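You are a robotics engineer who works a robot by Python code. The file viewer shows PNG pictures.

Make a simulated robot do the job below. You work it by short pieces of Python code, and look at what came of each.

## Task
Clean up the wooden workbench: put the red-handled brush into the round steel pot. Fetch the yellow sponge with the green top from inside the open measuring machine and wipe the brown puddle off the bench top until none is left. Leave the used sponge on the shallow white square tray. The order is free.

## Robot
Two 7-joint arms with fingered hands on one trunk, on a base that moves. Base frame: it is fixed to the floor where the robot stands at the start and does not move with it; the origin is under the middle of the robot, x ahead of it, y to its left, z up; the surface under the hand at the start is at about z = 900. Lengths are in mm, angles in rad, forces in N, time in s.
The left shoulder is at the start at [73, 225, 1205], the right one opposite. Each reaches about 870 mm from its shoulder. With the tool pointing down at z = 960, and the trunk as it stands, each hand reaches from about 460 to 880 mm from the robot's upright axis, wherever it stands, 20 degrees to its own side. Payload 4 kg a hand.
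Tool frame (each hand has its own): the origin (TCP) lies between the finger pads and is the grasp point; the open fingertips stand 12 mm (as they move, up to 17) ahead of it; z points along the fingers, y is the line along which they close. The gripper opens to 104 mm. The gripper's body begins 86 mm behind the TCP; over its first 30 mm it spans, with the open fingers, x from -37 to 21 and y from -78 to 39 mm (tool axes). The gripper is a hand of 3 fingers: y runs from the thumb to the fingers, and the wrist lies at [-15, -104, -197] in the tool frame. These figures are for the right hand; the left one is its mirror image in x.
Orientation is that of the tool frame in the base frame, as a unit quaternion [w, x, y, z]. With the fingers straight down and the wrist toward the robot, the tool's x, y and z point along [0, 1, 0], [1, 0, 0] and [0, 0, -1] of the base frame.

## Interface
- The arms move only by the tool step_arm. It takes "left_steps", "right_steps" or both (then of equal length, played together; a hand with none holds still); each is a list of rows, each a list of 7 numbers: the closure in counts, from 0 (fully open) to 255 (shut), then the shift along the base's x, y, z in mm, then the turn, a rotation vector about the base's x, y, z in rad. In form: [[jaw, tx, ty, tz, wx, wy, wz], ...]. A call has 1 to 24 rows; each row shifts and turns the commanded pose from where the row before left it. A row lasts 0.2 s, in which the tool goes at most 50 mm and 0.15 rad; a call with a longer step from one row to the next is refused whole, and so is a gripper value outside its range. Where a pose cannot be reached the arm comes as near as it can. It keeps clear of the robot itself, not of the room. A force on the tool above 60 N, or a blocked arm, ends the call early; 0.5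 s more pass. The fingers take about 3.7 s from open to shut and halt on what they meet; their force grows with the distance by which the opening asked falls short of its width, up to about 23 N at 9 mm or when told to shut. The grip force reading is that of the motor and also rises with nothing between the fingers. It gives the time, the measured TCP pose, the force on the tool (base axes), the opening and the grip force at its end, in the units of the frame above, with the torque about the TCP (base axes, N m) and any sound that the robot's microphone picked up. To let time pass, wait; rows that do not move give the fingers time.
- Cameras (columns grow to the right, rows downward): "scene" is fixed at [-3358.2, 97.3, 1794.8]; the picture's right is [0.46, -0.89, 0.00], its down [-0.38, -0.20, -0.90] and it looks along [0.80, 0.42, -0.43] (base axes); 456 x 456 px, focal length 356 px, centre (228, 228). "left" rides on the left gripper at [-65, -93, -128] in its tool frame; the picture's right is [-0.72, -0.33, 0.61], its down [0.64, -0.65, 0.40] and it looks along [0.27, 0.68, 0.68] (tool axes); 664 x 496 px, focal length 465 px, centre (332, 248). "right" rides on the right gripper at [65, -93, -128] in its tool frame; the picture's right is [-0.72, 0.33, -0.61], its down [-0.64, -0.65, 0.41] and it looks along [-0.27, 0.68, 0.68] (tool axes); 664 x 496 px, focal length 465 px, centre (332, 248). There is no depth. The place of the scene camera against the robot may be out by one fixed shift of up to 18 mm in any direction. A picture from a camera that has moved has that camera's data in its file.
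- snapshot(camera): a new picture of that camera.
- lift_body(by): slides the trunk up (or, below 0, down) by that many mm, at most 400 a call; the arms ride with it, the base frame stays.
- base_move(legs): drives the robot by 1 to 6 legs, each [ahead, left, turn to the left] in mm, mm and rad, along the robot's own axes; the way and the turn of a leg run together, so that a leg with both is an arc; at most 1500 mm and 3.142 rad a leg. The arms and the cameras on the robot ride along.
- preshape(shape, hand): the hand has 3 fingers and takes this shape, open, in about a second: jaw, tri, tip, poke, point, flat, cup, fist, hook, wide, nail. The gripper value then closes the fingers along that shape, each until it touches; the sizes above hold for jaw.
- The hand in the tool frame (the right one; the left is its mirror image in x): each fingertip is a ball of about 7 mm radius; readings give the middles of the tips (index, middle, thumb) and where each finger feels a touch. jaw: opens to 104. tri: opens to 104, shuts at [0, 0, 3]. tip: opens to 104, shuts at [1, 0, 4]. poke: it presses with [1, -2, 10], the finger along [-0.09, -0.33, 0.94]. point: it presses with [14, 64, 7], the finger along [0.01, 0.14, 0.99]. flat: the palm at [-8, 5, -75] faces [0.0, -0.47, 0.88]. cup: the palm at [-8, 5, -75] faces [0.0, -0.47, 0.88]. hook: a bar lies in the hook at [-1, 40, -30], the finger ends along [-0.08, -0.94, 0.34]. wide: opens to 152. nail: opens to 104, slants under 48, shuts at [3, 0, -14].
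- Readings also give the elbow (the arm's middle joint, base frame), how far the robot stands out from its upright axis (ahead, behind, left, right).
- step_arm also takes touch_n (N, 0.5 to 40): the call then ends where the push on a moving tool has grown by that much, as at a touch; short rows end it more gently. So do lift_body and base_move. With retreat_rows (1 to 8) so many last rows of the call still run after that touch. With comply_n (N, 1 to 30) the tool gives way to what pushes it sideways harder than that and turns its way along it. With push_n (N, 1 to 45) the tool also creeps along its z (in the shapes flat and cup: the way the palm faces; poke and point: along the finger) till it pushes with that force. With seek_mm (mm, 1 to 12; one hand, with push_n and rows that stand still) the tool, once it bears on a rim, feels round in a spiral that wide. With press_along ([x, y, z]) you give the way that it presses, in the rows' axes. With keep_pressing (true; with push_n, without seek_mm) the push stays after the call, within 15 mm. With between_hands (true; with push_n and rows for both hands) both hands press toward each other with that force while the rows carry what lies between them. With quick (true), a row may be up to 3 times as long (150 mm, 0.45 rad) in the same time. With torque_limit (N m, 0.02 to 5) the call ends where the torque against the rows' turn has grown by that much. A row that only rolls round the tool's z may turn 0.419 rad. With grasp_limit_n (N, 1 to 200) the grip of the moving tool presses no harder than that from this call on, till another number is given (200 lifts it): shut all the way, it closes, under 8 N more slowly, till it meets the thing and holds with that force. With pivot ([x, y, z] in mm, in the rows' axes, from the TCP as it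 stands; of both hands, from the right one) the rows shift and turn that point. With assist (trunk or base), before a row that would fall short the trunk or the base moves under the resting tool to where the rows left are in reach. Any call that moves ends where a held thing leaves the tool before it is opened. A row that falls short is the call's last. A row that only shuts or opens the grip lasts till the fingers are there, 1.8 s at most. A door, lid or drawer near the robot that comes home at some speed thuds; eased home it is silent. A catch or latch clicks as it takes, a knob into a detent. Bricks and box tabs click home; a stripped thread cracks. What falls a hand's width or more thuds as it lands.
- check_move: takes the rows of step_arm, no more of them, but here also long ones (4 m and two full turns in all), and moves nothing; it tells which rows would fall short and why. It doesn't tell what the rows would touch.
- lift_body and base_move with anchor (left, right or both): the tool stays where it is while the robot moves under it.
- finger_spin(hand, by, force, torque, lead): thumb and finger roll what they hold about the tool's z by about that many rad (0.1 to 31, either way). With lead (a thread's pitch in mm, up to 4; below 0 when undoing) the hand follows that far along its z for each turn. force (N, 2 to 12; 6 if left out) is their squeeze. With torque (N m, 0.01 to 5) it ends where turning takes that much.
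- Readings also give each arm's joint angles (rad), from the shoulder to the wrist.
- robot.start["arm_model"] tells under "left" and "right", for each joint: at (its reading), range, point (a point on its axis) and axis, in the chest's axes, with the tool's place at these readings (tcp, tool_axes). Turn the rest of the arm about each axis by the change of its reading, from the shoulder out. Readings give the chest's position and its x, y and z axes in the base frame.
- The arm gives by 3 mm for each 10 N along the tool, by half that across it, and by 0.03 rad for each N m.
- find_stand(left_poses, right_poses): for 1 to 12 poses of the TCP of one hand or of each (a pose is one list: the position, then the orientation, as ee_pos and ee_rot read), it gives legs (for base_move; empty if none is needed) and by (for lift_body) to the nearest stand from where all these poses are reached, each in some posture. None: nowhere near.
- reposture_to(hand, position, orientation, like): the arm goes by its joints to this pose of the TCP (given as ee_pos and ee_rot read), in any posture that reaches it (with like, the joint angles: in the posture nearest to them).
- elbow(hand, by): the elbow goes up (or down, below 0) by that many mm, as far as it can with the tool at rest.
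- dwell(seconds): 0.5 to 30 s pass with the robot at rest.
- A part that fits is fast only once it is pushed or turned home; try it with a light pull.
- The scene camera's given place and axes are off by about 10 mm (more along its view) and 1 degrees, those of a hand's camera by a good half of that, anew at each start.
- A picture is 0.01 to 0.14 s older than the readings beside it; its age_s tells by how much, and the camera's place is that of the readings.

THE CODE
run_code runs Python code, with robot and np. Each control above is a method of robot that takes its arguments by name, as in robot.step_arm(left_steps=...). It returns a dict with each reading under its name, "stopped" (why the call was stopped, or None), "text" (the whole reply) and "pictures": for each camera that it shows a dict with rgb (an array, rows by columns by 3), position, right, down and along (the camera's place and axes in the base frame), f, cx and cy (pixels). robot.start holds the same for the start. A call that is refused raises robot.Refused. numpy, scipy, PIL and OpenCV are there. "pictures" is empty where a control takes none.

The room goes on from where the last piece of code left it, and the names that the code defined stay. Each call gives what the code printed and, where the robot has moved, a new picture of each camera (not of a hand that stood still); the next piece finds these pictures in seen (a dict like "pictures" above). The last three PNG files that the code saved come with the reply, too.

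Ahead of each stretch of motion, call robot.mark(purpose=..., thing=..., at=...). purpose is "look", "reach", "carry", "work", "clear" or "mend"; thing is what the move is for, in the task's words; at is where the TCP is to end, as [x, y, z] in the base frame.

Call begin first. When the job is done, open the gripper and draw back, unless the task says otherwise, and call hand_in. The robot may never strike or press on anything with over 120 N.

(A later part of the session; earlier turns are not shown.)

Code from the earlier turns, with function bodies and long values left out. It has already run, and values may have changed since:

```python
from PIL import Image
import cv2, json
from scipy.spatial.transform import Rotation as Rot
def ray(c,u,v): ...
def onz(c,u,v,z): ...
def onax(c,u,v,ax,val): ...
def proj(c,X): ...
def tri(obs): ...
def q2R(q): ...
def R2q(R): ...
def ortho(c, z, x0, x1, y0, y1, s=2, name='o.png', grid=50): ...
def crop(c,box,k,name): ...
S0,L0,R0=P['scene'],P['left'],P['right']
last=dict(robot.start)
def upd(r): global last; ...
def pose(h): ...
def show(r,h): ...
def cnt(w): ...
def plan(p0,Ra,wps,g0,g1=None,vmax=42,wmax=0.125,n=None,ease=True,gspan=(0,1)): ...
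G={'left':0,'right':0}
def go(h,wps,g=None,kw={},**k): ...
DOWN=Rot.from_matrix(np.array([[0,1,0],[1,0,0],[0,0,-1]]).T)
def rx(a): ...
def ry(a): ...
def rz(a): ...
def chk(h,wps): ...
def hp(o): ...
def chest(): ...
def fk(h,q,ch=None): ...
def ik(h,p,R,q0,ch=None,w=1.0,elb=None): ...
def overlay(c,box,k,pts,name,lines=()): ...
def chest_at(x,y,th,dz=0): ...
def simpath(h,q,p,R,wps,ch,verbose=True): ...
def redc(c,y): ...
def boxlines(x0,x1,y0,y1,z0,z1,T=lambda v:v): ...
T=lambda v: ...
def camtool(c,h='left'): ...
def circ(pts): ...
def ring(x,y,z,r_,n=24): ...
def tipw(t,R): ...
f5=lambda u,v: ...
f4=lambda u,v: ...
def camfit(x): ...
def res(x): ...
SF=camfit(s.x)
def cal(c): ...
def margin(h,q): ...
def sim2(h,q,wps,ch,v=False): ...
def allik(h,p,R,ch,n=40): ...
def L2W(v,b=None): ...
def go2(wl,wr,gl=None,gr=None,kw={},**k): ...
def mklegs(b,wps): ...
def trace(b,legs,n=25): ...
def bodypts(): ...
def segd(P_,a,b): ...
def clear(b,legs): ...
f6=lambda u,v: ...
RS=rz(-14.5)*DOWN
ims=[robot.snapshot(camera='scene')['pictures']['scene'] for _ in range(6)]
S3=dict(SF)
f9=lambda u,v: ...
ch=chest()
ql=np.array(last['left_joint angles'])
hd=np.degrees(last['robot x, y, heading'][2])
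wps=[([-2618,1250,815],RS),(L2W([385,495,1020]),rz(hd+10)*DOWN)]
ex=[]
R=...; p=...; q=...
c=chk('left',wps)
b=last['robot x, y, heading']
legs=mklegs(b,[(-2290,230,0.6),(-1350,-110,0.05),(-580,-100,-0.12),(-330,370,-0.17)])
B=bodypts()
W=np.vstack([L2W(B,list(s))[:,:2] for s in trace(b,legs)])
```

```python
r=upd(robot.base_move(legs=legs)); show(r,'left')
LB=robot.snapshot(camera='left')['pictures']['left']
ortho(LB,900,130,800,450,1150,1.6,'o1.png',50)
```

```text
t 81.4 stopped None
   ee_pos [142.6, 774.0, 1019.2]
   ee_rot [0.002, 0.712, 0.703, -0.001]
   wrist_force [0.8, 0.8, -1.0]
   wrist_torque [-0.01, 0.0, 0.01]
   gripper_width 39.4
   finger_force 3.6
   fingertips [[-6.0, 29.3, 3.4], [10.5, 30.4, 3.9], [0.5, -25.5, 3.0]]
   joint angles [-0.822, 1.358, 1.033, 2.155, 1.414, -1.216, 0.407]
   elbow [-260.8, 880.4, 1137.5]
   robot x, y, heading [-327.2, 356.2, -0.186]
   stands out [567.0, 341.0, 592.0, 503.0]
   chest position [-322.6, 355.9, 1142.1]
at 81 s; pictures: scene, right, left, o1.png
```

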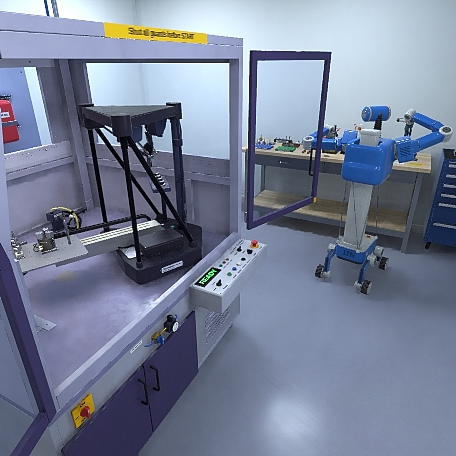

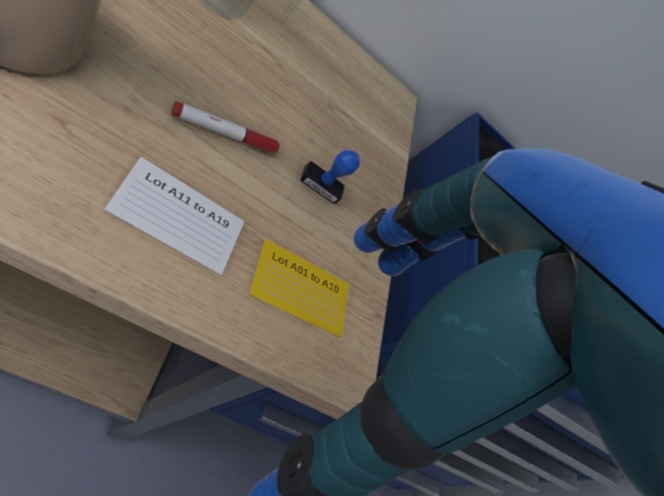

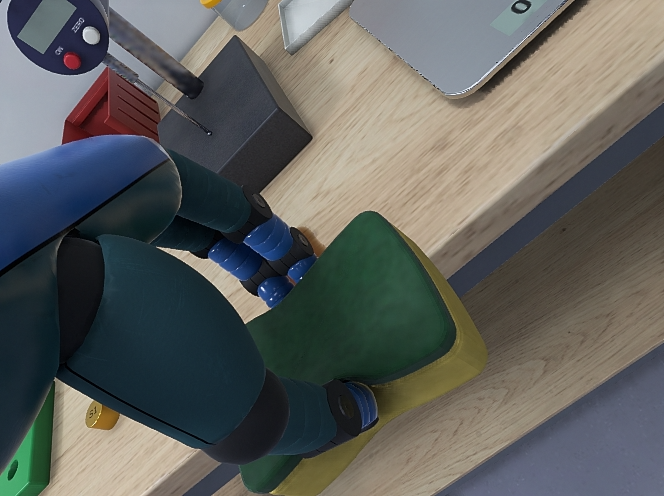

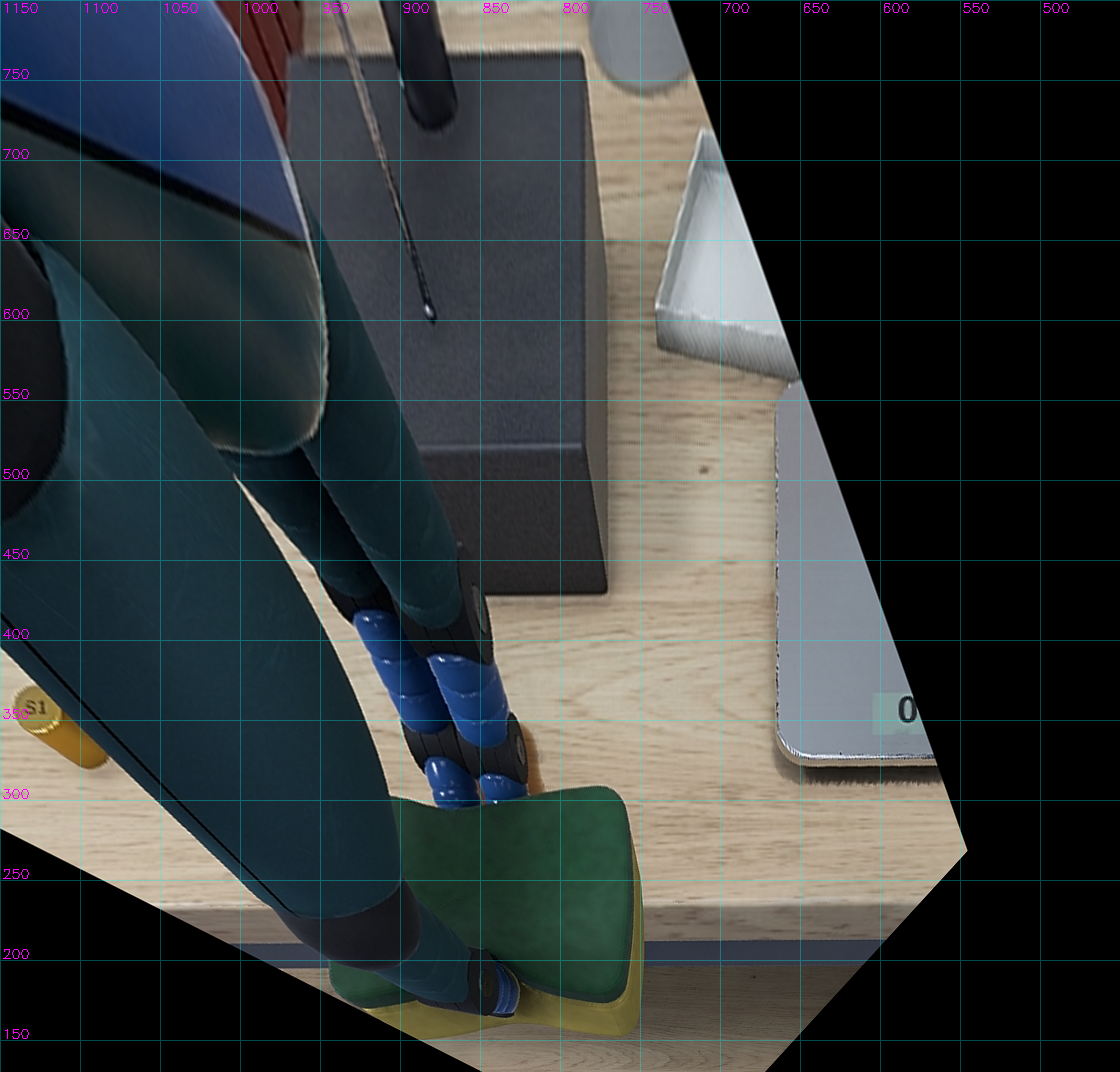

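```python
ql=np.array(last['left_joint angles'])
for st in ((-150,430,-0.186),(-150,370,-0.186),(-170,400,-0.3),(-190,450,-0.4),(-160,340,-0.3)):
    c2=chest_at(*st,-60)
    q,w,mm,mj,pts=sim2('left',ql,[([320,925,925],DOWN)],c2); print(st,fk('left',ql,c2)[0],'start',np.round(q,2).tolist(),w,mm,pts[3])
    q,w,mm,mj,pts=sim2('left',q,[([320,760,920],DOWN)],c2); print('    wipe',np.round(q,2).tolist(),w,mm,pts[3])
    q,w,mm,mj,pts=sim2('left',q,[([330,740,985],DOWN),([620,675,985],rz(-14)*DOWN),([625,675,925],rz(-14)*DOWN)],c2); print('    tray',np.round(q,2).tolist(),w,mm,pts[3])
```

```text
(-150, 430, -0.186) [ 318.7  847.3 1024.1] start [-0.83, 1.25, 0.79, 1.96, 1.35, -0.99, 0.16] 0.0 0.31 [-105.3  953.1 1108.5]
    wipe [-0.66, 1.42, 0.54, 2.35, 1.01, -1.08, 0.83] 0.0 0.16 [ -47.4  959.6 1127.1]
    tray [-1.14, 2.56, 0.67, 1.42, 2.09, -0.31, 0.27] 66.3 0.01 [ 183.7  800.8 1292.4]
(-150, 370, -0.186) [ 318.7  787.3 1024.1] start [-0.78, 1.24, 0.8, 1.77, 1.46, -1.01, -0.07] 0.0 0.32 [-101.5  892.5 1100.4]
    wipe [-0.74, 1.3, 0.66, 2.24, 1.12, -1.05, 0.56] 0.0 0.28 [ -82.   895.9 1106.4]
    tray [-1.14, 2.56, 0.57, 1.32, 2.51, -0.3, -0.16] 57.8 0.01 [ 183.1  743.3 1290.5]
(-170, 400, -0.3) [ 343.1  761.3 1024.1] start [-0.87, 1.12, 0.91, 1.84, 1.4, -1.05, -0.01] 0.0 0.27 [-102.4  907.4 1088.9]
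    wipe [-0.8, 1.19, 0.74, 2.28, 1.06, -1.12, 0.59] 0.0 0.23 [ -74.3  911.1 1089.9]
    tray [-1.14, 2.56, 0.46, 1.26, 2.69, -0.31, -0.25] 40.4 0.01 [ 202.8  735.7 1288.7]
(-190, 450, -0.4) [ 356.6  758.3 1024.1] start [-0.94, 1.04, 0.97, 1.95, 1.31, -1.07, 0.12] 0.0 0.22 [-103.5  943.4 1083.7]
    wipe [-0.81, 1.16, 0.75, 2.34, 0.99, -1.19, 0.72] 0.0 0.17 [ -53.4  947.6 1083.2]
    tray [-1.14, 2.56, 0.4, 1.24, 2.69, -0.31, -0.17] 31.7 0.01 [ 214.3  748.2 1288. ]
(-160, 340, -0.3) [ 353.1  701.3 1024.1] start [-0.83, 1.11, 0.94, 1.65, 1.49, -1.09, -0.23] 0.0 0.28 [ -89.2  846.4 1081.8]
    wipe [-0.85, 1.09, 0.84, 2.17, 1.18, -1.1, 0.35] 0.0 0.28 [ -95.8  844.5 1078.2]
    tray [-1.14, 2.54, 0.37, 1.2, 2.85, -0.35, -0.43] 36.9 0.01 [ 210.   682.4 1287. ]
at 81 s; pictures: none, as the robot has not moved
```

```python
robot.mark(purpose="carry",thing="yellow sponge with the green top",at=[322,940,925])
b=last['robot x, y, heading']
r=upd(robot.base_move(legs=mklegs(b,[(-150,390,-0.2)]))); show(r,'left')
r=go('left',[([322,945,965],DOWN)],vmax=28); show(r,'left')
LP=robot.snapshot(camera='left')['pictures']['left']
ortho(LP,900,220,480,700,1040,3.6,'o1.png',20)
```

```text
t 83.6 stopped None
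   ee_pos [321.8, 803.1, 1019.5]
   ee_rot [0.002, 0.715, 0.699, 0.0]
   wrist_force [-0.4, 0.2, -0.2]
   wrist_torque [0.01, -0.01, 0.01]
   gripper_width 39.4
   finger_force 3.3
   fingertips [[-6.0, 29.3, 3.4], [10.5, 30.4, 3.9], [0.5, -25.5, 3.0]]
   joint angles [-0.822, 1.356, 1.033, 2.155, 1.414, -1.218, 0.407]
   elbow [-77.9, 914.1, 1134.4]
   robot x, y, heading [-150.6, 391.7, -0.201]
   stands out [566.0, 333.0, 592.0, 503.0]
   chest position [-149.6, 390.3, 1141.3]
t 85.2 stopped None
   ee_pos [322.1, 943.7, 966.3]
   ee_rot [0.0, 0.707, 0.707, -0.001]
   wrist_force [0.3, -1.0, 0.7]
   wrist_torque [-0.02, 0.01, -0.02]
   gripper_width 39.4
   finger_force 3.1
   fingertips [[-6.0, 29.3, 3.4], [10.5, 30.4, 3.9], [0.5, -25.5, 3.0]]
   joint angles [-0.801, 1.257, 0.929, 1.777, 1.497, -1.114, -0.054]
   elbow [-97.1, 910.5, 1107.6]
   robot x, y, heading [-150.7, 391.6, -0.201]
   stands out [567.0, 334.0, 683.0, 504.0]
   chest position [-149.1, 390.1, 1141.1]
at 85 s; pictures: scene, right, left, o1.png
```

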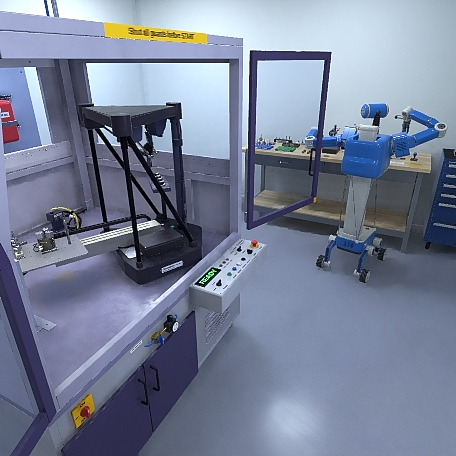

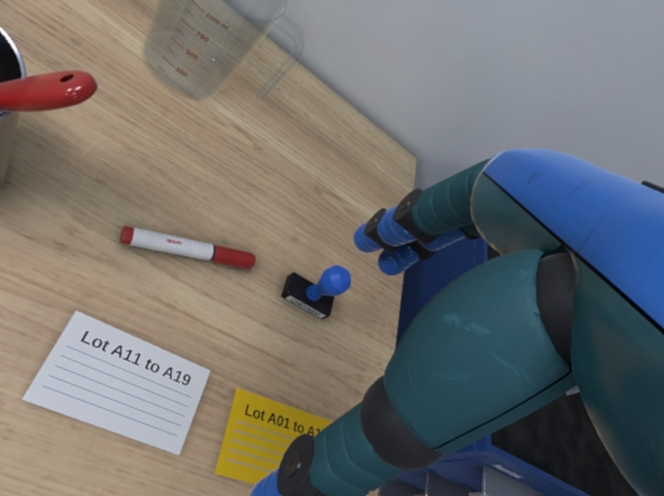

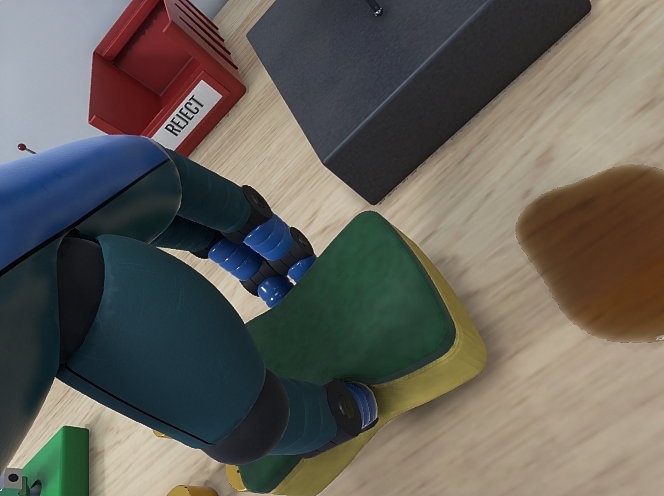

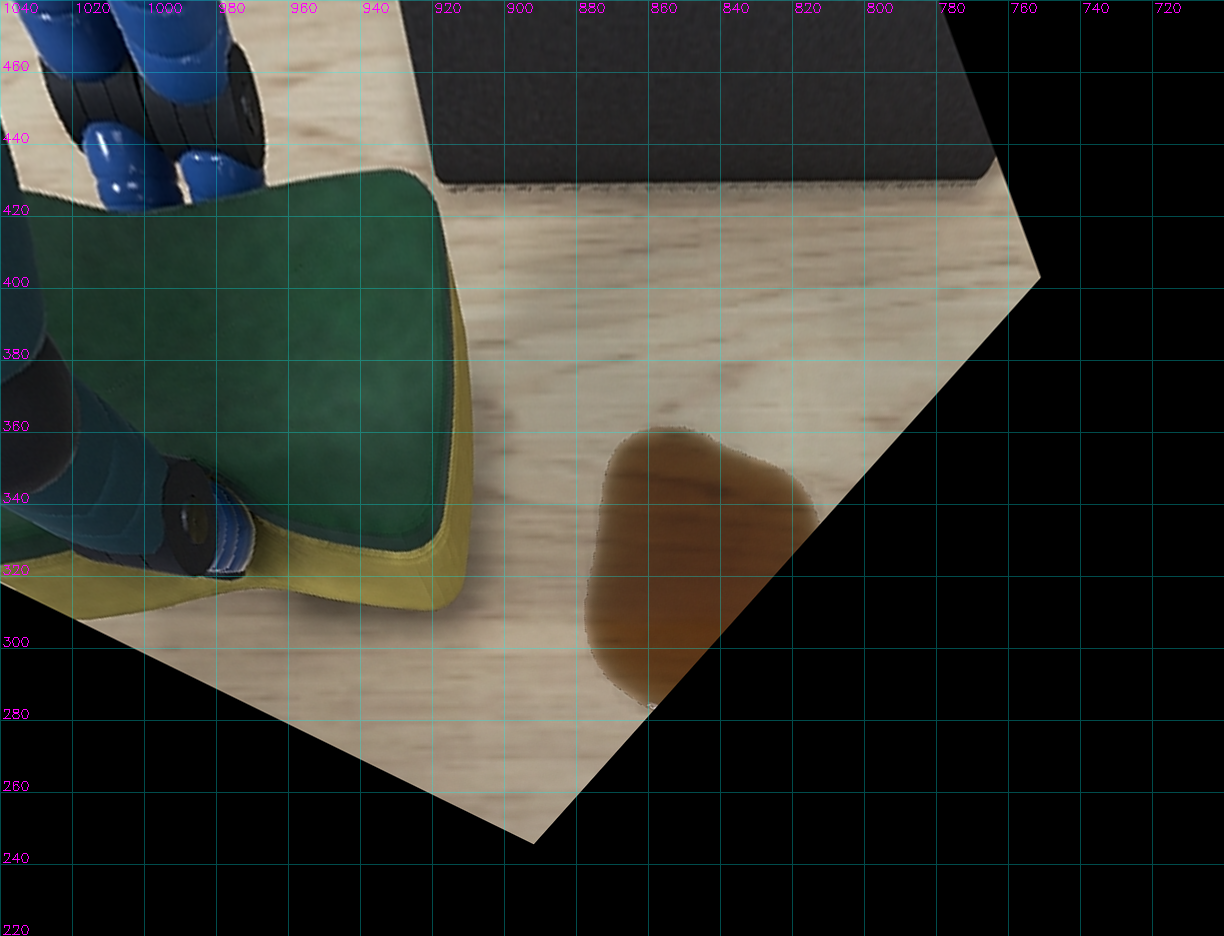

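```python
robot.mark(purpose="work",thing="brown puddle",at=[298,930,920])
p,R=pose('left')
rows=plan(p,R,[([337,925,930],DOWN)],G['left'],vmax=14,ease=False)+[[G['left'],0,0,-2,0,0,0]]*7
r=upd(robot.step_arm(left_steps=rows,touch_n=3.5)); show(r,'left')
```

```text
t 88.5 stopped stopped in row 9 (left hand): the force on the tool changed by as much as was asked; the commanded pose now lies on the row's line, as far along as the tool got
   ee_pos [339.1, 924.3, 923.6]
   ee_rot [0.0, 0.707, 0.707, 0.0]
   wrist_force [-0.4, -0.4, 2.4]
   wrist_torque [0.0, 0.01, -0.03]
   gripper_width 38.8
   finger_force 3.3
   fingertips [[-6.0, 29.3, 3.4], [10.5, 30.4, 3.9], [0.5, -25.5, 3.0]]
   joint angles [-0.764, 1.271, 0.775, 1.798, 1.429, -0.998, 0.014]
   elbow [-87.0, 911.2, 1102.8]
   robot x, y, heading [-150.7, 391.6, -0.201]
   stands out [567.0, 333.0, 665.0, 504.0]
   chest position [-147.5, 389.4, 1141.8]
at 89 s; pictures: scene, left
```

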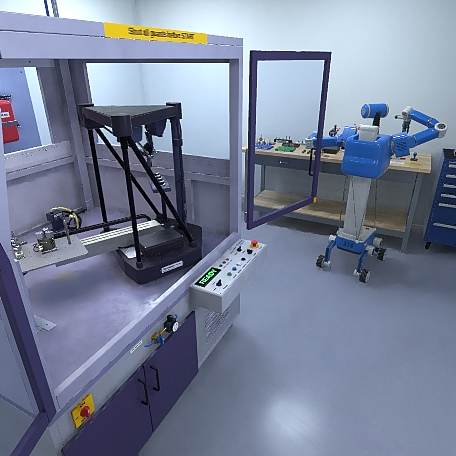

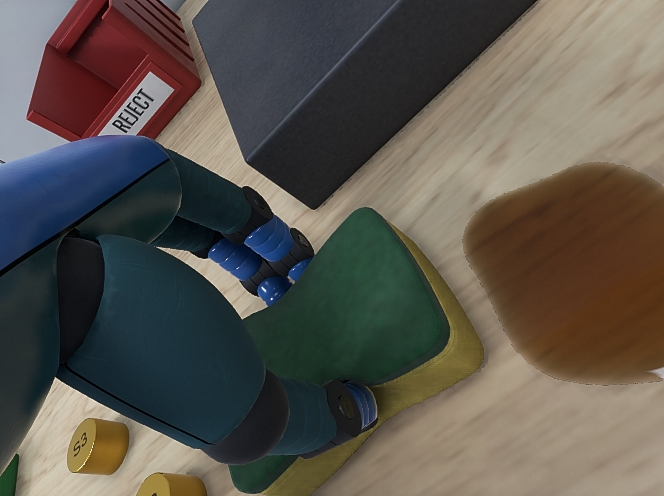

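```python
LW0=seen['left']
g=G['left']
rows=[[g,-0.15,-6.5,0,0,0,0]]*19
r=upd(robot.step_arm(left_steps=rows,push_n=3.5)); show(r,'left')
```

```text
t 92.9 stopped None
   ee_pos [336.7, 802.4, 921.0]
   ee_rot [-0.001, 0.707, 0.707, 0.0]
   wrist_force [-0.5, 2.8, 3.7]
   wrist_torque [0.04, -0.03, 0.0]
   gripper_width 39.3
   finger_force 6.5
   fingertips [[-4.9, 28.0, 3.9], [11.0, 29.7, 3.7], [2.2, -23.7, 3.4]]
   joint angles [-0.735, 1.309, 0.684, 2.15, 1.169, -1.038, 0.478]
   elbow [-75.2, 915.2, 1106.6]
   robot x, y, heading [-150.7, 391.6, -0.201]
   stands out [567.0, 333.0, 594.0, 504.0]
   chest position [-147.7, 389.7, 1141.8]
at 93 s; pictures: scene, left
```

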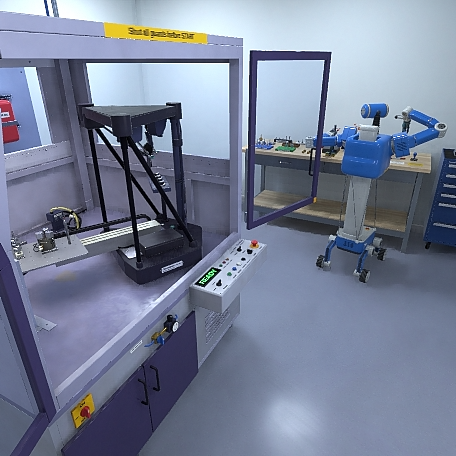

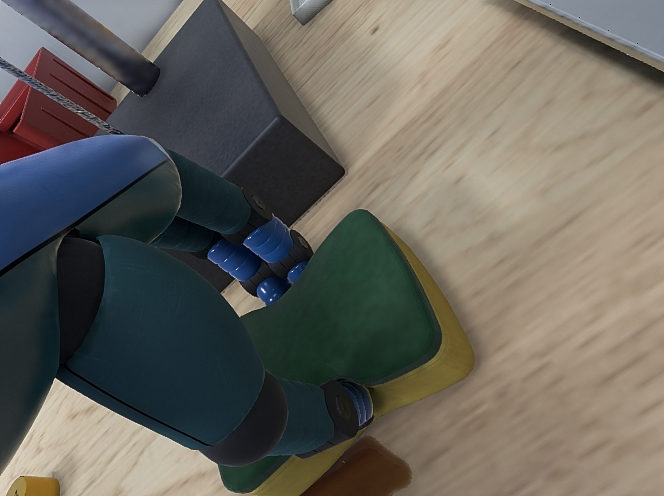

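```python
rows=[[g,-8,-5,0,0,0,0],[g,-11,-3,0,0,0,0],[g,-11,0,0,0,0,0],[g,-8,4,0,0,0,0],[g,-3,6,0,0,0,0]]+[[g,0,7,0,0,0,0]]*19
r=upd(robot.step_arm(left_steps=rows,push_n=3.5)); show(r,'left')
LW1=robot.snapshot(camera='left')['pictures']['left']
a=ortho(LW0,900,230,440,720,960,3,None,0);b_=ortho(LW1,900,230,440,720,960,3,None,20)
Image.fromarray(np.hstack([a,b_])).save('o1.png')
```

```text
t 98.2 stopped None
   ee_pos [295.0, 934.2, 922.2]
   ee_rot [0.0, 0.708, 0.707, 0.0]
   wrist_force [-0.2, -1.7, 4.6]
   wrist_torque [0.0, -0.03, 0.0]
   gripper_width 38.0
   finger_force 3.0
   fingertips [[-5.9, 29.2, 4.4], [11.0, 29.7, 3.7], [-0.9, -23.9, 2.5]]
   joint angles [-0.827, 1.134, 0.881, 1.868, 1.426, -1.059, -0.066]
   elbow [-124.5, 903.1, 1082.7]
   robot x, y, heading [-150.7, 391.6, -0.201]
   stands out [567.0, 333.0, 669.0, 505.0]
   chest position [-148.8, 388.5, 1141.8]
at 98 s; pictures: scene, left, o1.png
```

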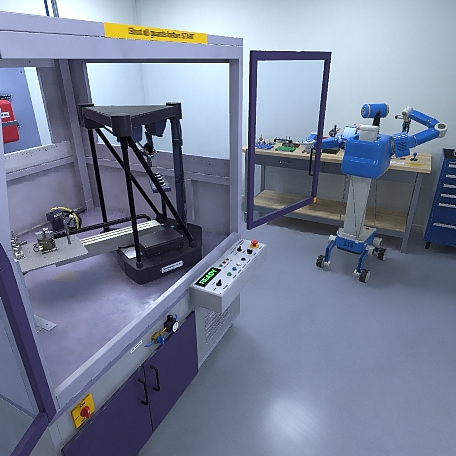

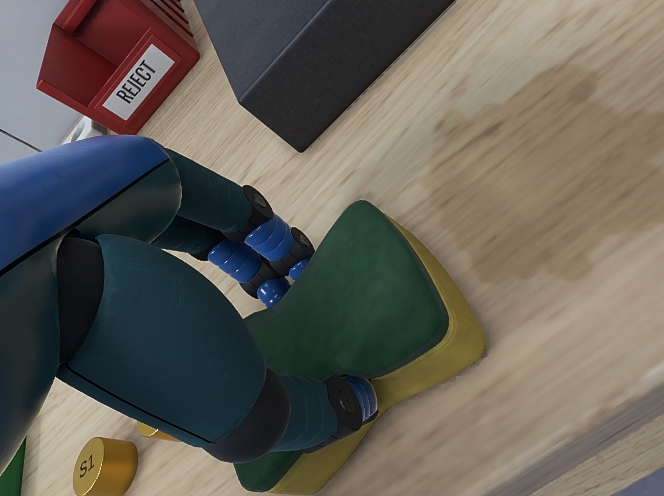

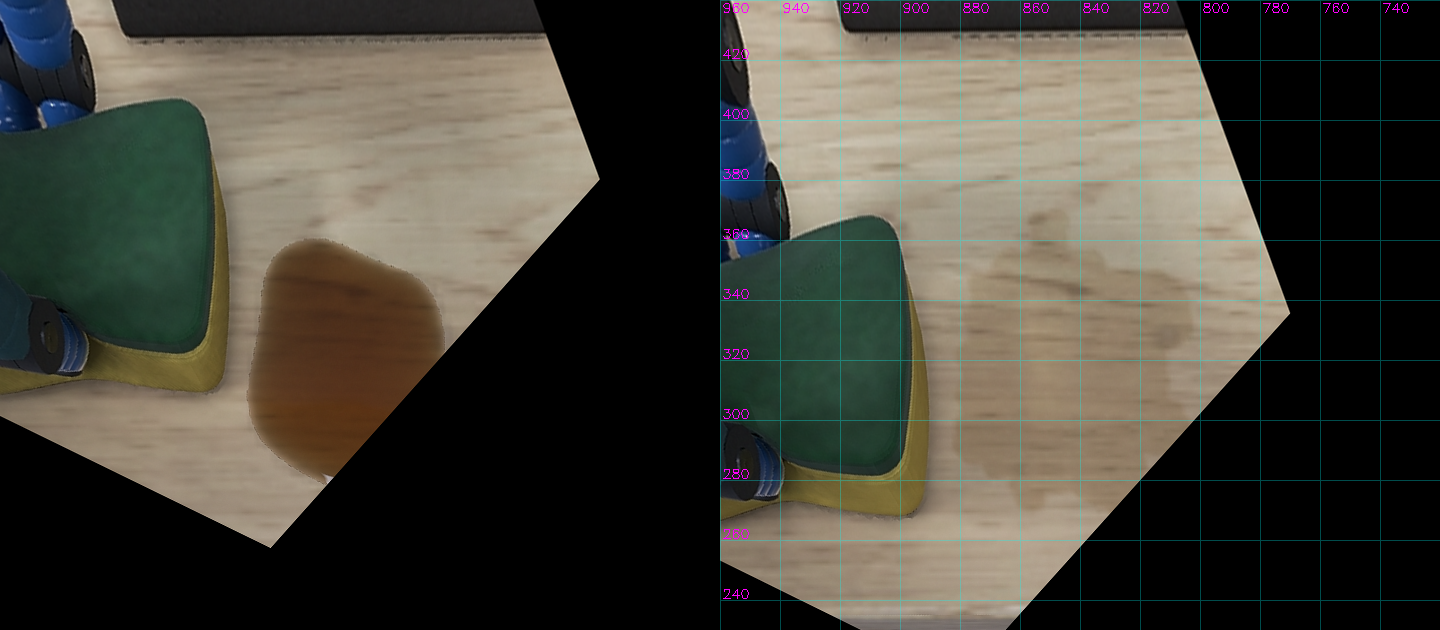

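```python
def wipe(xy,v=10,push=5):
    p,R=pose('left'); rows=plan(p,R,[([x,y,p[2]],R) for x,y in xy],G['left'],vmax=v,ease=False)
    n=int(np.ceil(len(rows)/24)); k=int(np.ceil(len(rows)/n))
    for i in range(0,len(rows),k):
        r=upd(robot.step_arm(left_steps=rows[i:i+k],push_n=push)); print(r['stopped'],r['left_ee_pos'],r['left_wrist_force'],r.get('left_touch'))
        if r['stopped'] or r['left_ee_pos'][2]<915: break
    return r
r=wipe([(333,905),(343,870),(340,805),(316,788),(293,805),(292,870),(305,938)],v=9,push=5); show(r,'left')
LW2=robot.snapshot(camera='left')['pictures']['left']
a=ortho(LW1,900,230,440,720,960,3,None,0);b_=ortho(LW2,900,230,440,720,960,3,None,0)
Image.fromarray(np.hstack([a,b_])).save('o1.png')
```

```text
None [322.0, 789.2, 919.2] [2.1, 2.0, 4.1] None
None [304.8, 937.3, 919.5] [-1.1, -2.6, 3.2] None
t 107.1 stopped None
   ee_pos [304.8, 937.3, 919.5]
   ee_rot [0.0, 0.707, 0.707, -0.001]
   wrist_force [-1.1, -2.6, 3.2]
   wrist_torque [-0.01, 0.02, 0.0]
   gripper_width 40.3
   finger_force 6.3
   fingertips [[-6.3, 28.8, 4.5], [10.9, 28.3, 4.1], [-1.7, -26.2, 2.2]]
   joint angles [-0.77, 1.14, 0.848, 1.833, 1.408, -1.077, -0.075]
   elbow [-116.5, 902.7, 1076.1]
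   robot x, y, heading [-150.7, 391.6, -0.201]
   stands out [567.0, 333.0, 674.0, 506.0]
   chest position [-149.6, 386.6, 1141.9]
at 107 s; pictures: scene, left, o1.png
```

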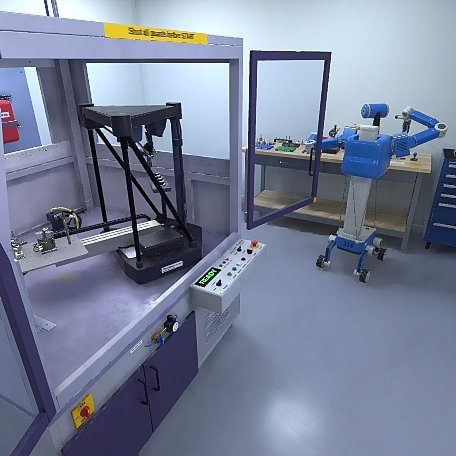

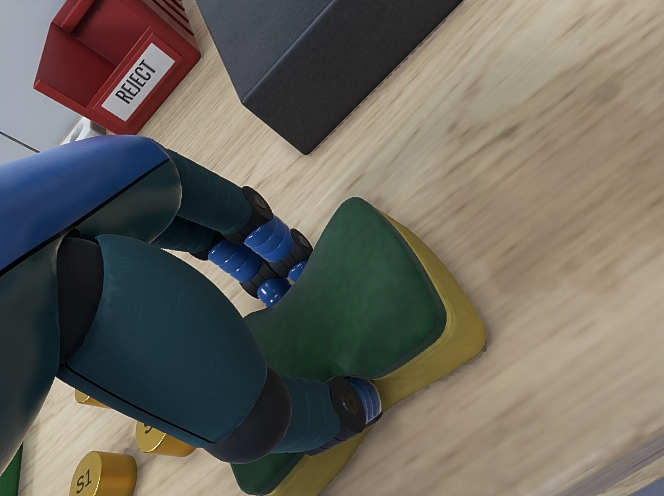

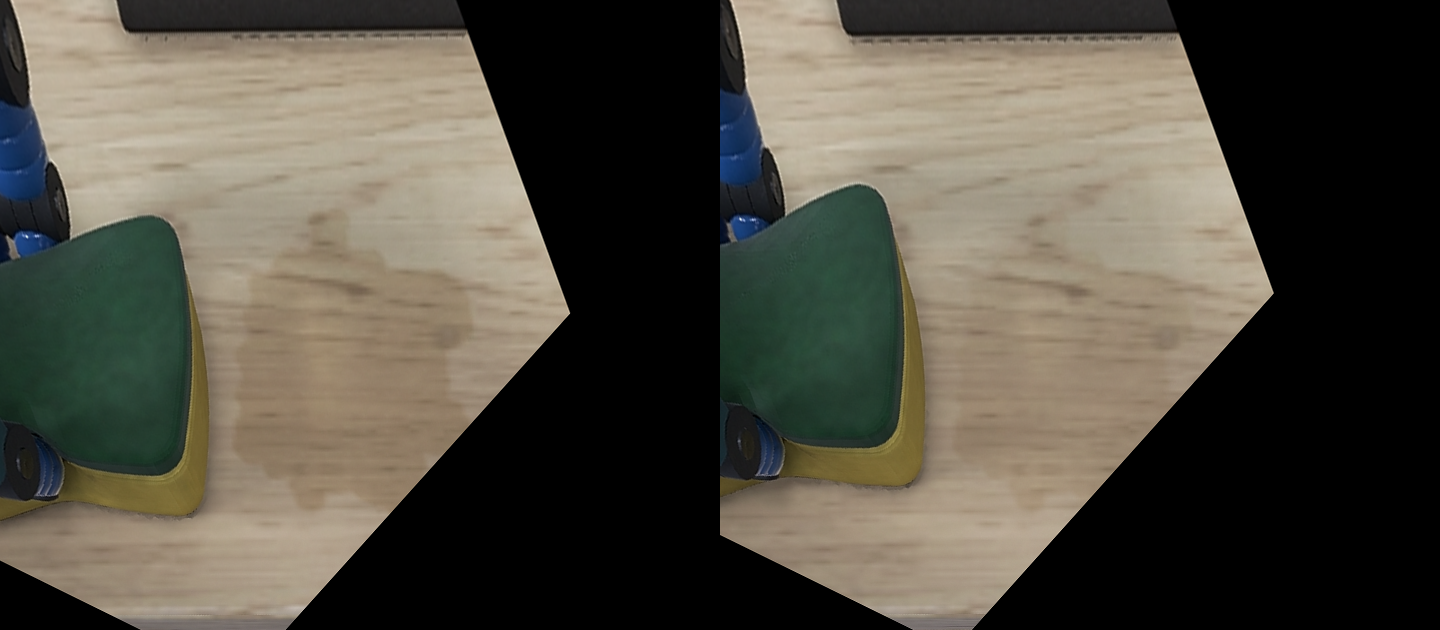

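```python
r=wipe([(328,905),(335,870),(332,808),(310,792),(286,808),(285,870),(305,938)],v=9,push=5); show(r,'left')
def avg(cam,n=5):
    ims=[robot.snapshot(camera=cam)['pictures'][cam] for _ in range(n)]; c=dict(ims[-1]); c['rgb']=np.mean([i['rgb'] for i in ims],0).round().astype(np.uint8); return c
LW3=avg('left')
def chroma(c,box=(230,430,760,920),s=3):
    o=ortho(c,900,*box,s,None,0); f=cv2.GaussianBlur(o.astype(np.float32)+1,(0,0),2)
    k=np.log(f[...,0]/f[...,2]); return o,np.repeat(np.clip((k-0.15)/0.3*255,0,255).astype(np.uint8)[...,None],3,2)
Image.fromarray(np.hstack([np.vstack(chroma(c)) for c in (LW1,LW2,LW3)])).save('o1.png')
```

```text
None [309.3, 794.2, 918.3] [2.2, 0.1, 4.8] None
None [305.6, 938.3, 917.9] [-1.5, -3.3, 5.5] None
t 116.0 stopped None
   ee_pos [305.6, 938.3, 917.9]
   ee_rot [0.0, 0.708, 0.706, -0.001]
   wrist_force [-1.5, -3.3, 5.5]
   wrist_torque [-0.01, 0.08, 0.03]
   gripper_width 39.2
   finger_force 3.9
   fingertips [[-6.3, 28.8, 4.5], [10.9, 28.3, 4.1], [-2.1, -24.8, 2.6]]
   joint angles [-0.745, 1.126, 0.848, 1.831, 1.395, -1.1, -0.08]
   elbow [-114.6, 900.1, 1065.5]
   robot x, y, heading [-150.7, 391.6, -0.201]
   stands out [567.0, 333.0, 675.0, 505.0]
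   chest position [-147.6, 386.6, 1142.2]
at 116 s; pictures: scene, o1.png
```

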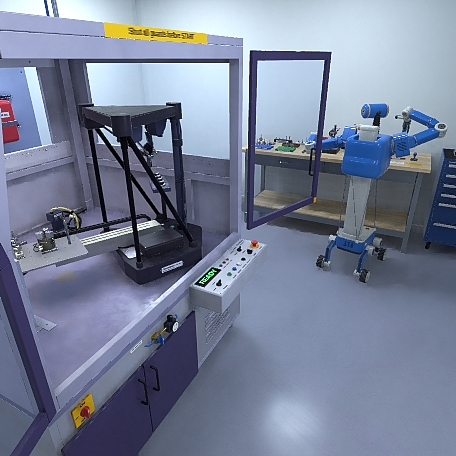

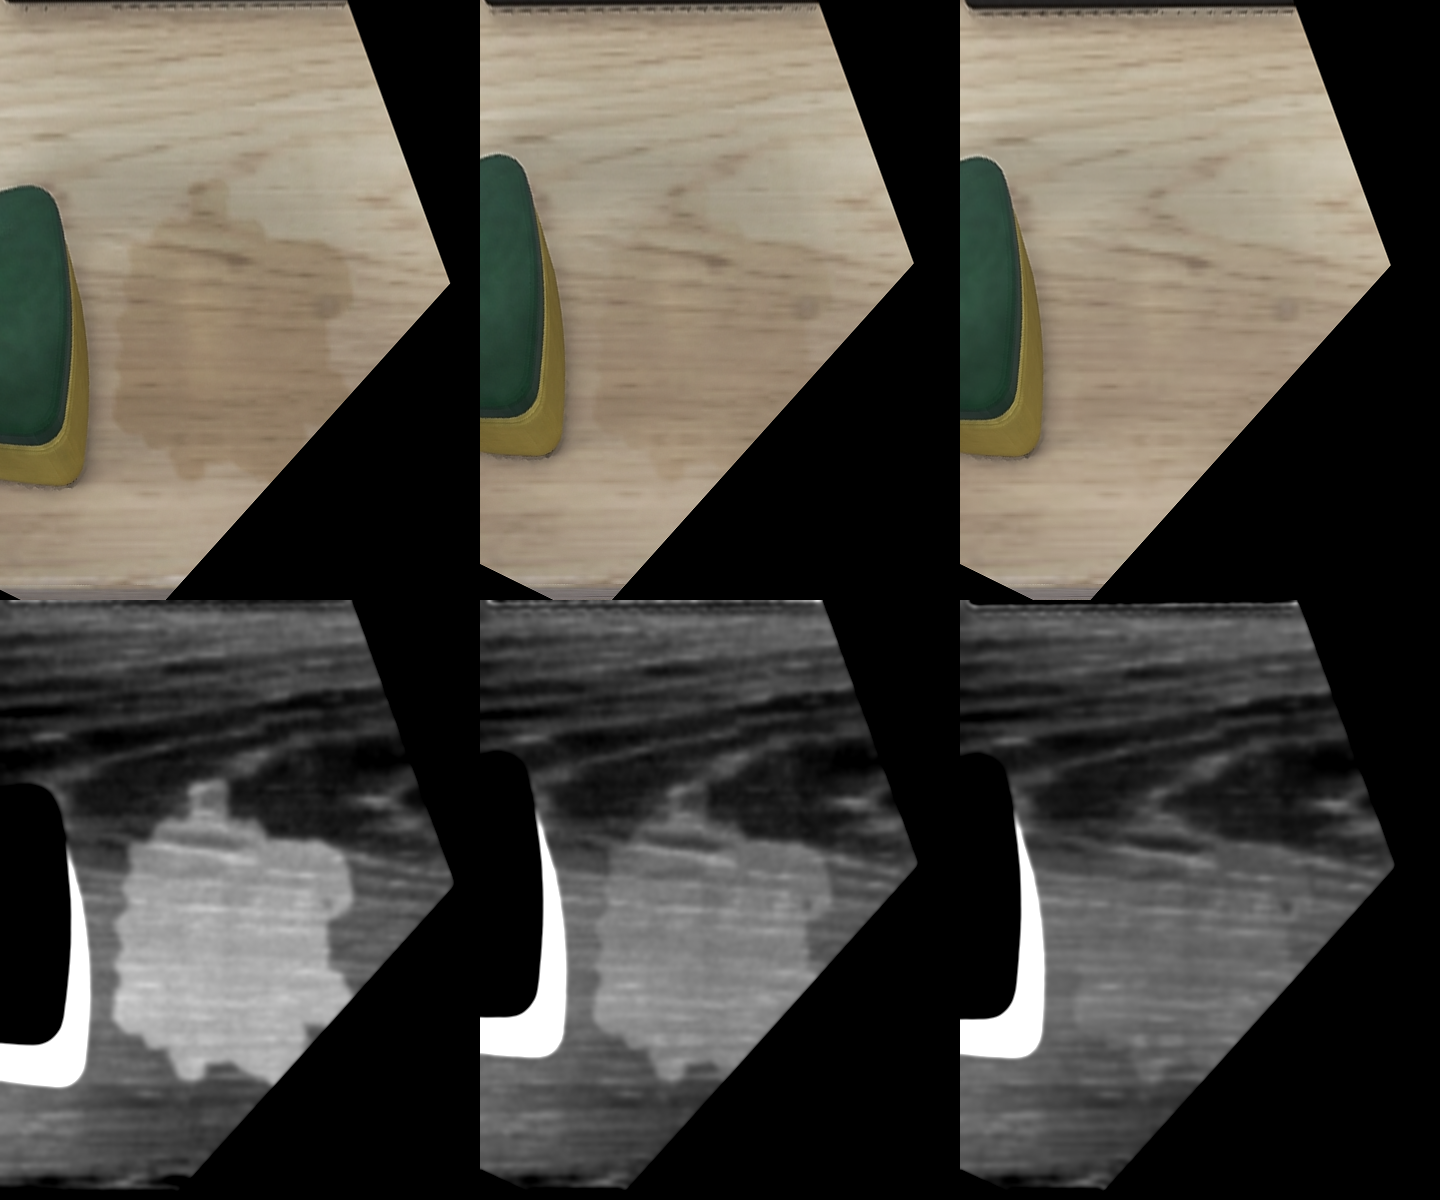

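```python
r=wipe([(324,905),(329,870),(328,795),(308,778),(287,795),(287,870),(305,938)],v=9,push=5); show(r,'left')
LW4=avg('left')
Image.fromarray(np.hstack([np.vstack(chroma(c)) for c in (LW2,LW3,LW4)])).save('o1.png')
Image.fromarray(LW4['rgb']).save('l.png')
```

```text
None [307.7, 779.8, 917.8] [2.5, 1.0, 4.6] None
None [305.3, 938.5, 919.0] [-1.8, -2.6, 5.2] None
t 125.1 stopped None
   ee_pos [305.3, 938.5, 919.0]
   ee_rot [0.001, 0.708, 0.707, -0.001]
   wrist_force [-1.8, -2.6, 5.2]
   wrist_torque [0.01, 0.0, 0.01]
   gripper_width 39.4
   finger_force 3.4
   fingertips [[-5.7, 30.3, 4.4], [10.8, 28.9, 3.7], [-1.6, -25.0, 2.7]]
   joint angles [-0.726, 1.11, 0.852, 1.834, 1.381, -1.121, -0.086]
   elbow [-114.7, 899.3, 1060.2]
   robot x, y, heading [-150.7, 391.6, -0.201]
   stands out [567.0, 333.0, 675.0, 505.0]
   chest position [-148.8, 387.4, 1141.2]
at 125 s; pictures: scene, o1.png, l.png
```

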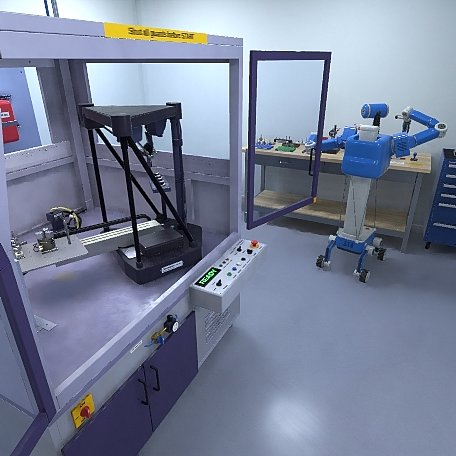

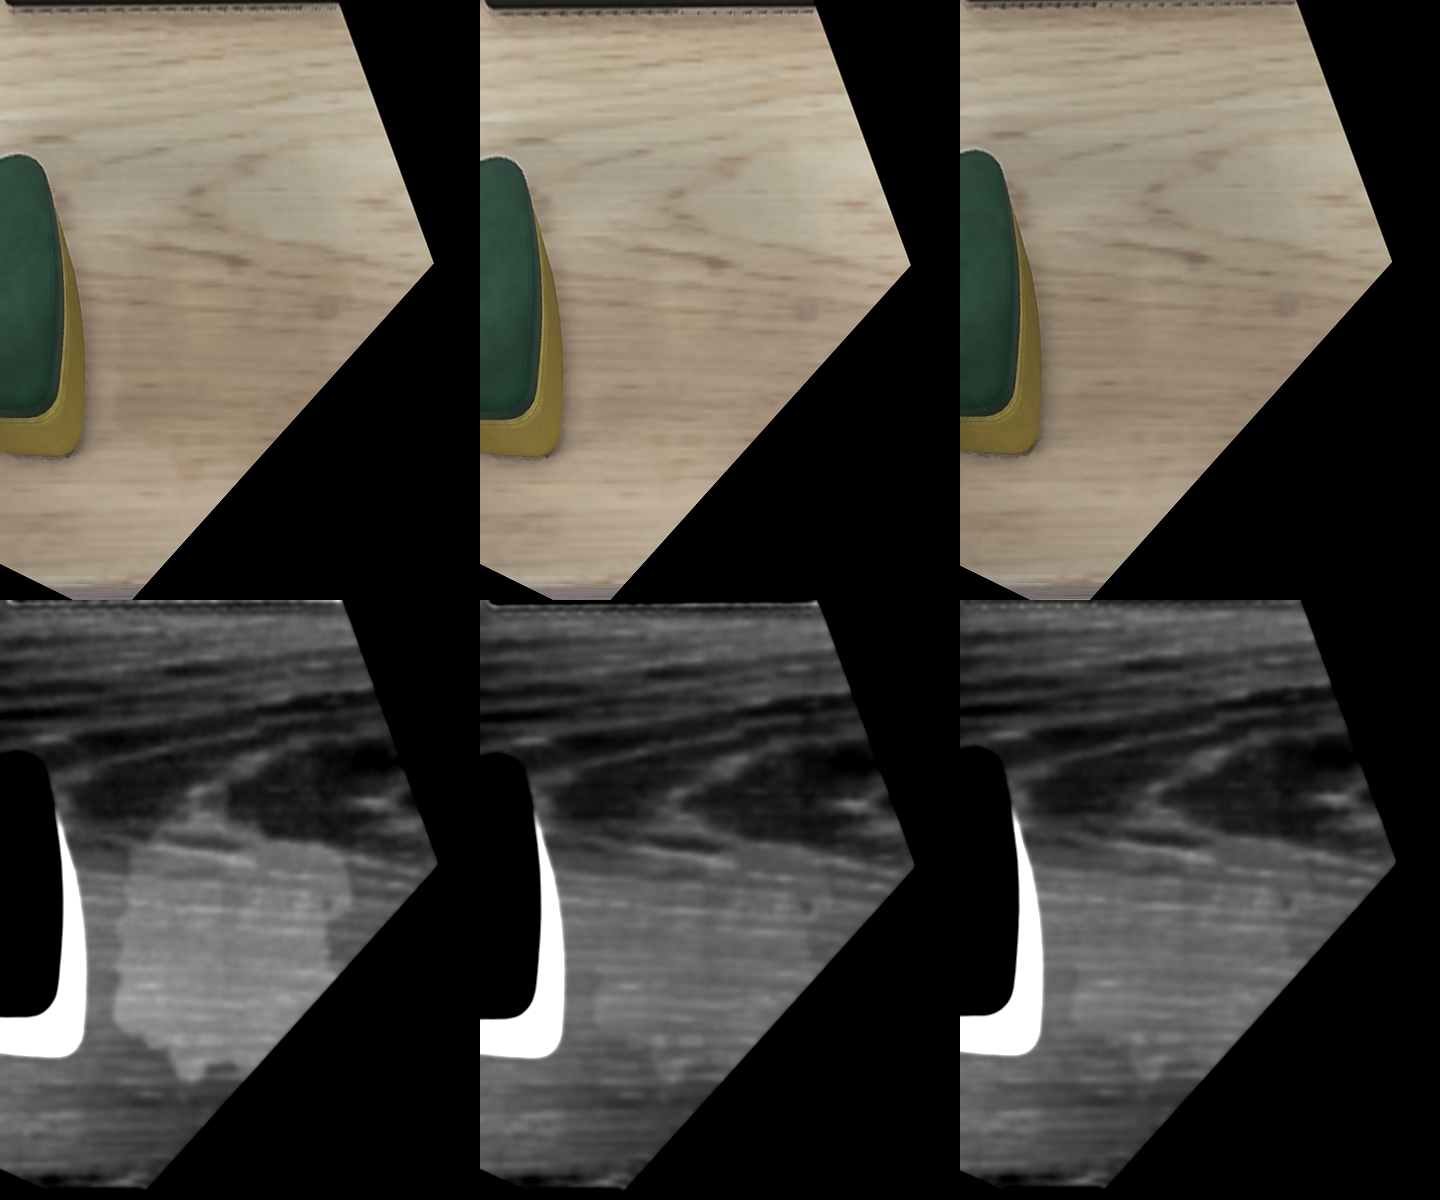

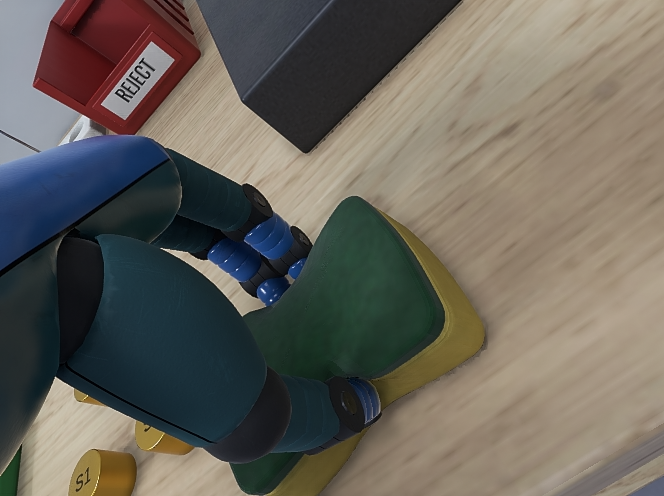

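```python
box=(250,400,780,895)
def kmap(c):
    o=ortho(c,900,*box,3,None,0).astype(np.float32)+1; return np.log(o[...,0]/o[...,2]),o
def align(c,ref):
    k,o=kmap(c); g1=hp(o.astype(np.uint8)); g0=hp(kmap(ref)[1].astype(np.uint8))
    m=cv2.matchTemplate(g1[0:200,60:270],g0[15:185,75:255],cv2.TM_CCOEFF_NORMED); loc=cv2.minMaxLoc(m)[3]
    return np.roll(k,(15-loc[1],15-loc[0]),(0,1))
K=[align(c,LW4) for c in (LW1,LW2,LW3,LW4)]
D=cv2.GaussianBlur(K[0]-K[3],(0,0),2); valid=cv2.erode(((kmap(LW1)[1][...,0]>5)&(kmap(LW4)[1][...,0]>5)).astype(np.uint8),np.ones((21,21)))>0; valid[:,:22]=False
ins=cv2.erode((D>0.06).astype(np.uint8),np.ones((7,7)))>0; out=cv2.erode((D<0.03).astype(np.uint8),np.ones((7,7)))>0
for k in K+[kmap(LW0)[0]]:
    res_=[]
    for r0,r1 in ((130,200),(200,270),(270,340),(340,390)):
        v=[k[i][ins[i]&valid[i]].mean()-k[i][out[i]&valid[i]].mean() for i in range(r0,r1) if (ins[i]&valid[i]).sum()>8 and (out[i]&valid[i]).sum()>8]
        res_.append(round(float(np.mean(v)),4))
    print(res_)
ims=[np.clip(cv2.GaussianBlur(a-b_,(0,0),3)*s_+128,0,255).astype(np.uint8) for a,b_,s_ in ((K[0],K[3],800),(K[1],K[3],2000),(K[2],K[3],6000))]
Image.fromarray(np.hstack(ims)).save('o1.png')
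```

```text
[0.0936, 0.0772, 0.0836, 0.0928]
[0.0464, 0.0331, 0.0414, 0.0581]
[0.0182, 0.0053, 0.0064, 0.0197]
[0.0187, 0.0053, 0.0075, 0.0175]
[0.5625, 0.622, 0.566, 0.0343]
at 125 s; pictures: o1.png
```

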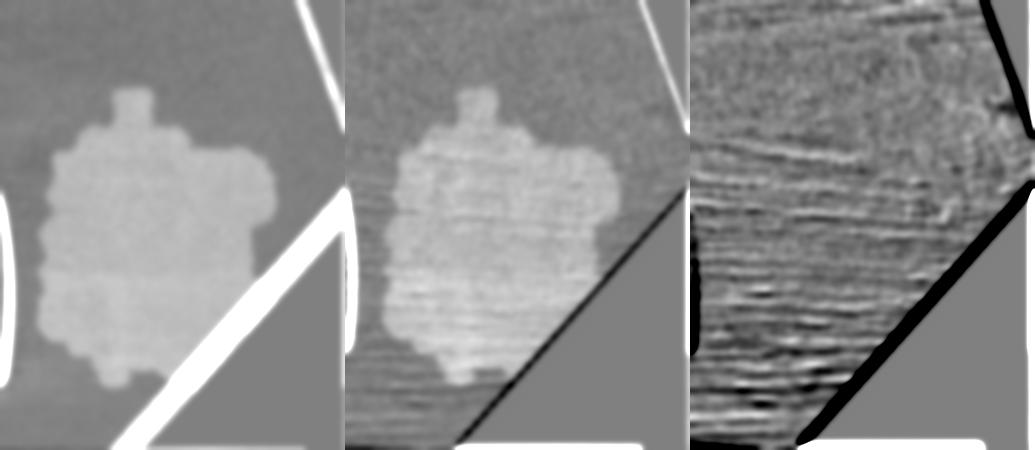

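```python
f16=lambda u,v:(305+u/16,118+v/16)
print('col top',tri([(L0,76,458),(SF,*f16(487,117))]),'col base',onz(LB,192,86,950),'probe',tri([(LB,209,132),(LP,379,13)]))
print('dial',onax(LB,55,25,0,480),onax(LB,108,35,0,480))
for x in (450,500,560,600): print(x,onax(SF,*f16(562,166),0,x),proj(L0,onax(SF,*f16(562,166),0,x)))
crop(L0,(40,400,260,496),6,'c.png')
RT=rz(-12)*DOWN
ch=chest();ql=np.array(last['left_joint angles'])
wps=[([306,930,960],DOWN),([350,735,985],rz(-3)*DOWN),([610,668,975],RT),([620,670,922],RT)]
c=chk('left',wps)
q,w,mm,mj,pts=sim2('left',ql,wps,ch,v=True)
```

```text
col top (array([ 593.6,  843.7, 1169.9]), [1.9, 1.9]) col base [618.6 850.3 950. ] probe (array([486.5, 844.3, 954.4]), [0.0, 0.0])
dial [ 480.   845.8 1105.1] [ 480.   826.4 1073.6]
450 [ 450.   765.7 1164.2] [133.3 582.8]
500 [ 500.   774.5 1155.9] [133.9 521.1]
560 [ 560.   785.1 1145.9] [134.4 462.1]
600 [ 600.   792.1 1139.3] [134.7 429.5]
every row is in reach
left fingertips at the last pose, as now bent (base frame): [[648.0, 659.0, 914.0], [650.0, 676.0, 914.0], [595.0, 674.0, 915.0]]
    [303.5 934.4 941. ] [-0.73, 1.13, 0.89, 1.84, 1.4, -1.16, -0.07] 0.0 [-111.5  899.9 1070.3]
    [306.8 928.3 961.6] [-0.73, 1.16, 0.93, 1.85, 1.42, -1.2, -0.04] 0.0 [-106.2  902.9 1078.6]
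    [312.  904.9 969.9] [-0.73, 1.18, 0.93, 1.91, 1.41, -1.21, 0.03] 0.0 [-102.   904.5 1082.9]
    [318.2 865.2 976.3] [-0.72, 1.21, 0.91, 2.01, 1.37, -1.21, 0.16] 0.0 [ -94.9  906.6 1088.3]
    [325.6 818.7 980.8] [-0.7, 1.26, 0.87, 2.11, 1.33, -1.21, 0.31] 0.0 [ -80.7  909.8 1097.3]
    [334.6 774.6 983.6] [-0.65, 1.34, 0.8, 2.18, 1.29, -1.21, 0.47] 0.0 [ -59.4  913.  1111.6]
    [345.4 742.2 984.9] [-0.61, 1.43, 0.73, 2.21, 1.27, -1.18, 0.59] 0.0 [ -36.5  914.3 1129.6]
    [361.4 725.9 985. ] [-0.56, 1.52, 0.65, 2.19, 1.27, -1.13, 0.64] 0.0 [ -15.4  913.2 1149.2]
    [391.9 712.  984.7] [-0.49, 1.69, 0.51, 2.11, 1.32, -1.0, 0.68] 0.0 [  15.9  905.1 1190.5]
    [432.9 699.5 984.1] [-0.61, 1.99, 0.47, 1.96, 1.46, -0.73, 0.71] 0.0 [  57.1  871.8 1265.7]
    [479.2 688.5 983.1] [-0.8, 2.22, 0.54, 1.78, 1.66, -0.56, 0.62] 0.1 [ 101.8  830.  1300.6]
    [525.5 679.5 981.7] [-1.0, 2.36, 0.67, 1.57, 1.88, -0.51, 0.44] 0.1 [ 140.6  798.3 1301. ]
    [566.6 672.9 979.8] [-1.14, 2.48, 0.76, 1.35, 2.1, -0.52, 0.23] 0.1 [ 172.4  770.9 1289.7]
    [597.1 669.  977.3] [-1.14, 2.56, 0.69, 1.26, 2.3, -0.48, 0.07] 13.9 [ 185.1  752.1 1290.9]
    [612.2 668.  972.2] [-1.14, 2.56, 0.68, 1.26, 2.33, -0.45, 0.04] 28.5 [ 185.   752.4 1290.7]
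    [618.3 668.9 942.4] [-1.14, 2.56, 0.63, 1.32, 2.32, -0.36, 0.06] 44.3 [ 184.8  753.6 1289.7]
    [620. 670. 922.] [-1.14, 2.56, 0.59, 1.35, 2.31, -0.3, 0.08] 54.1 [ 184.6  754.5 1289. ]
at 125 s; pictures: scene, c.png
```

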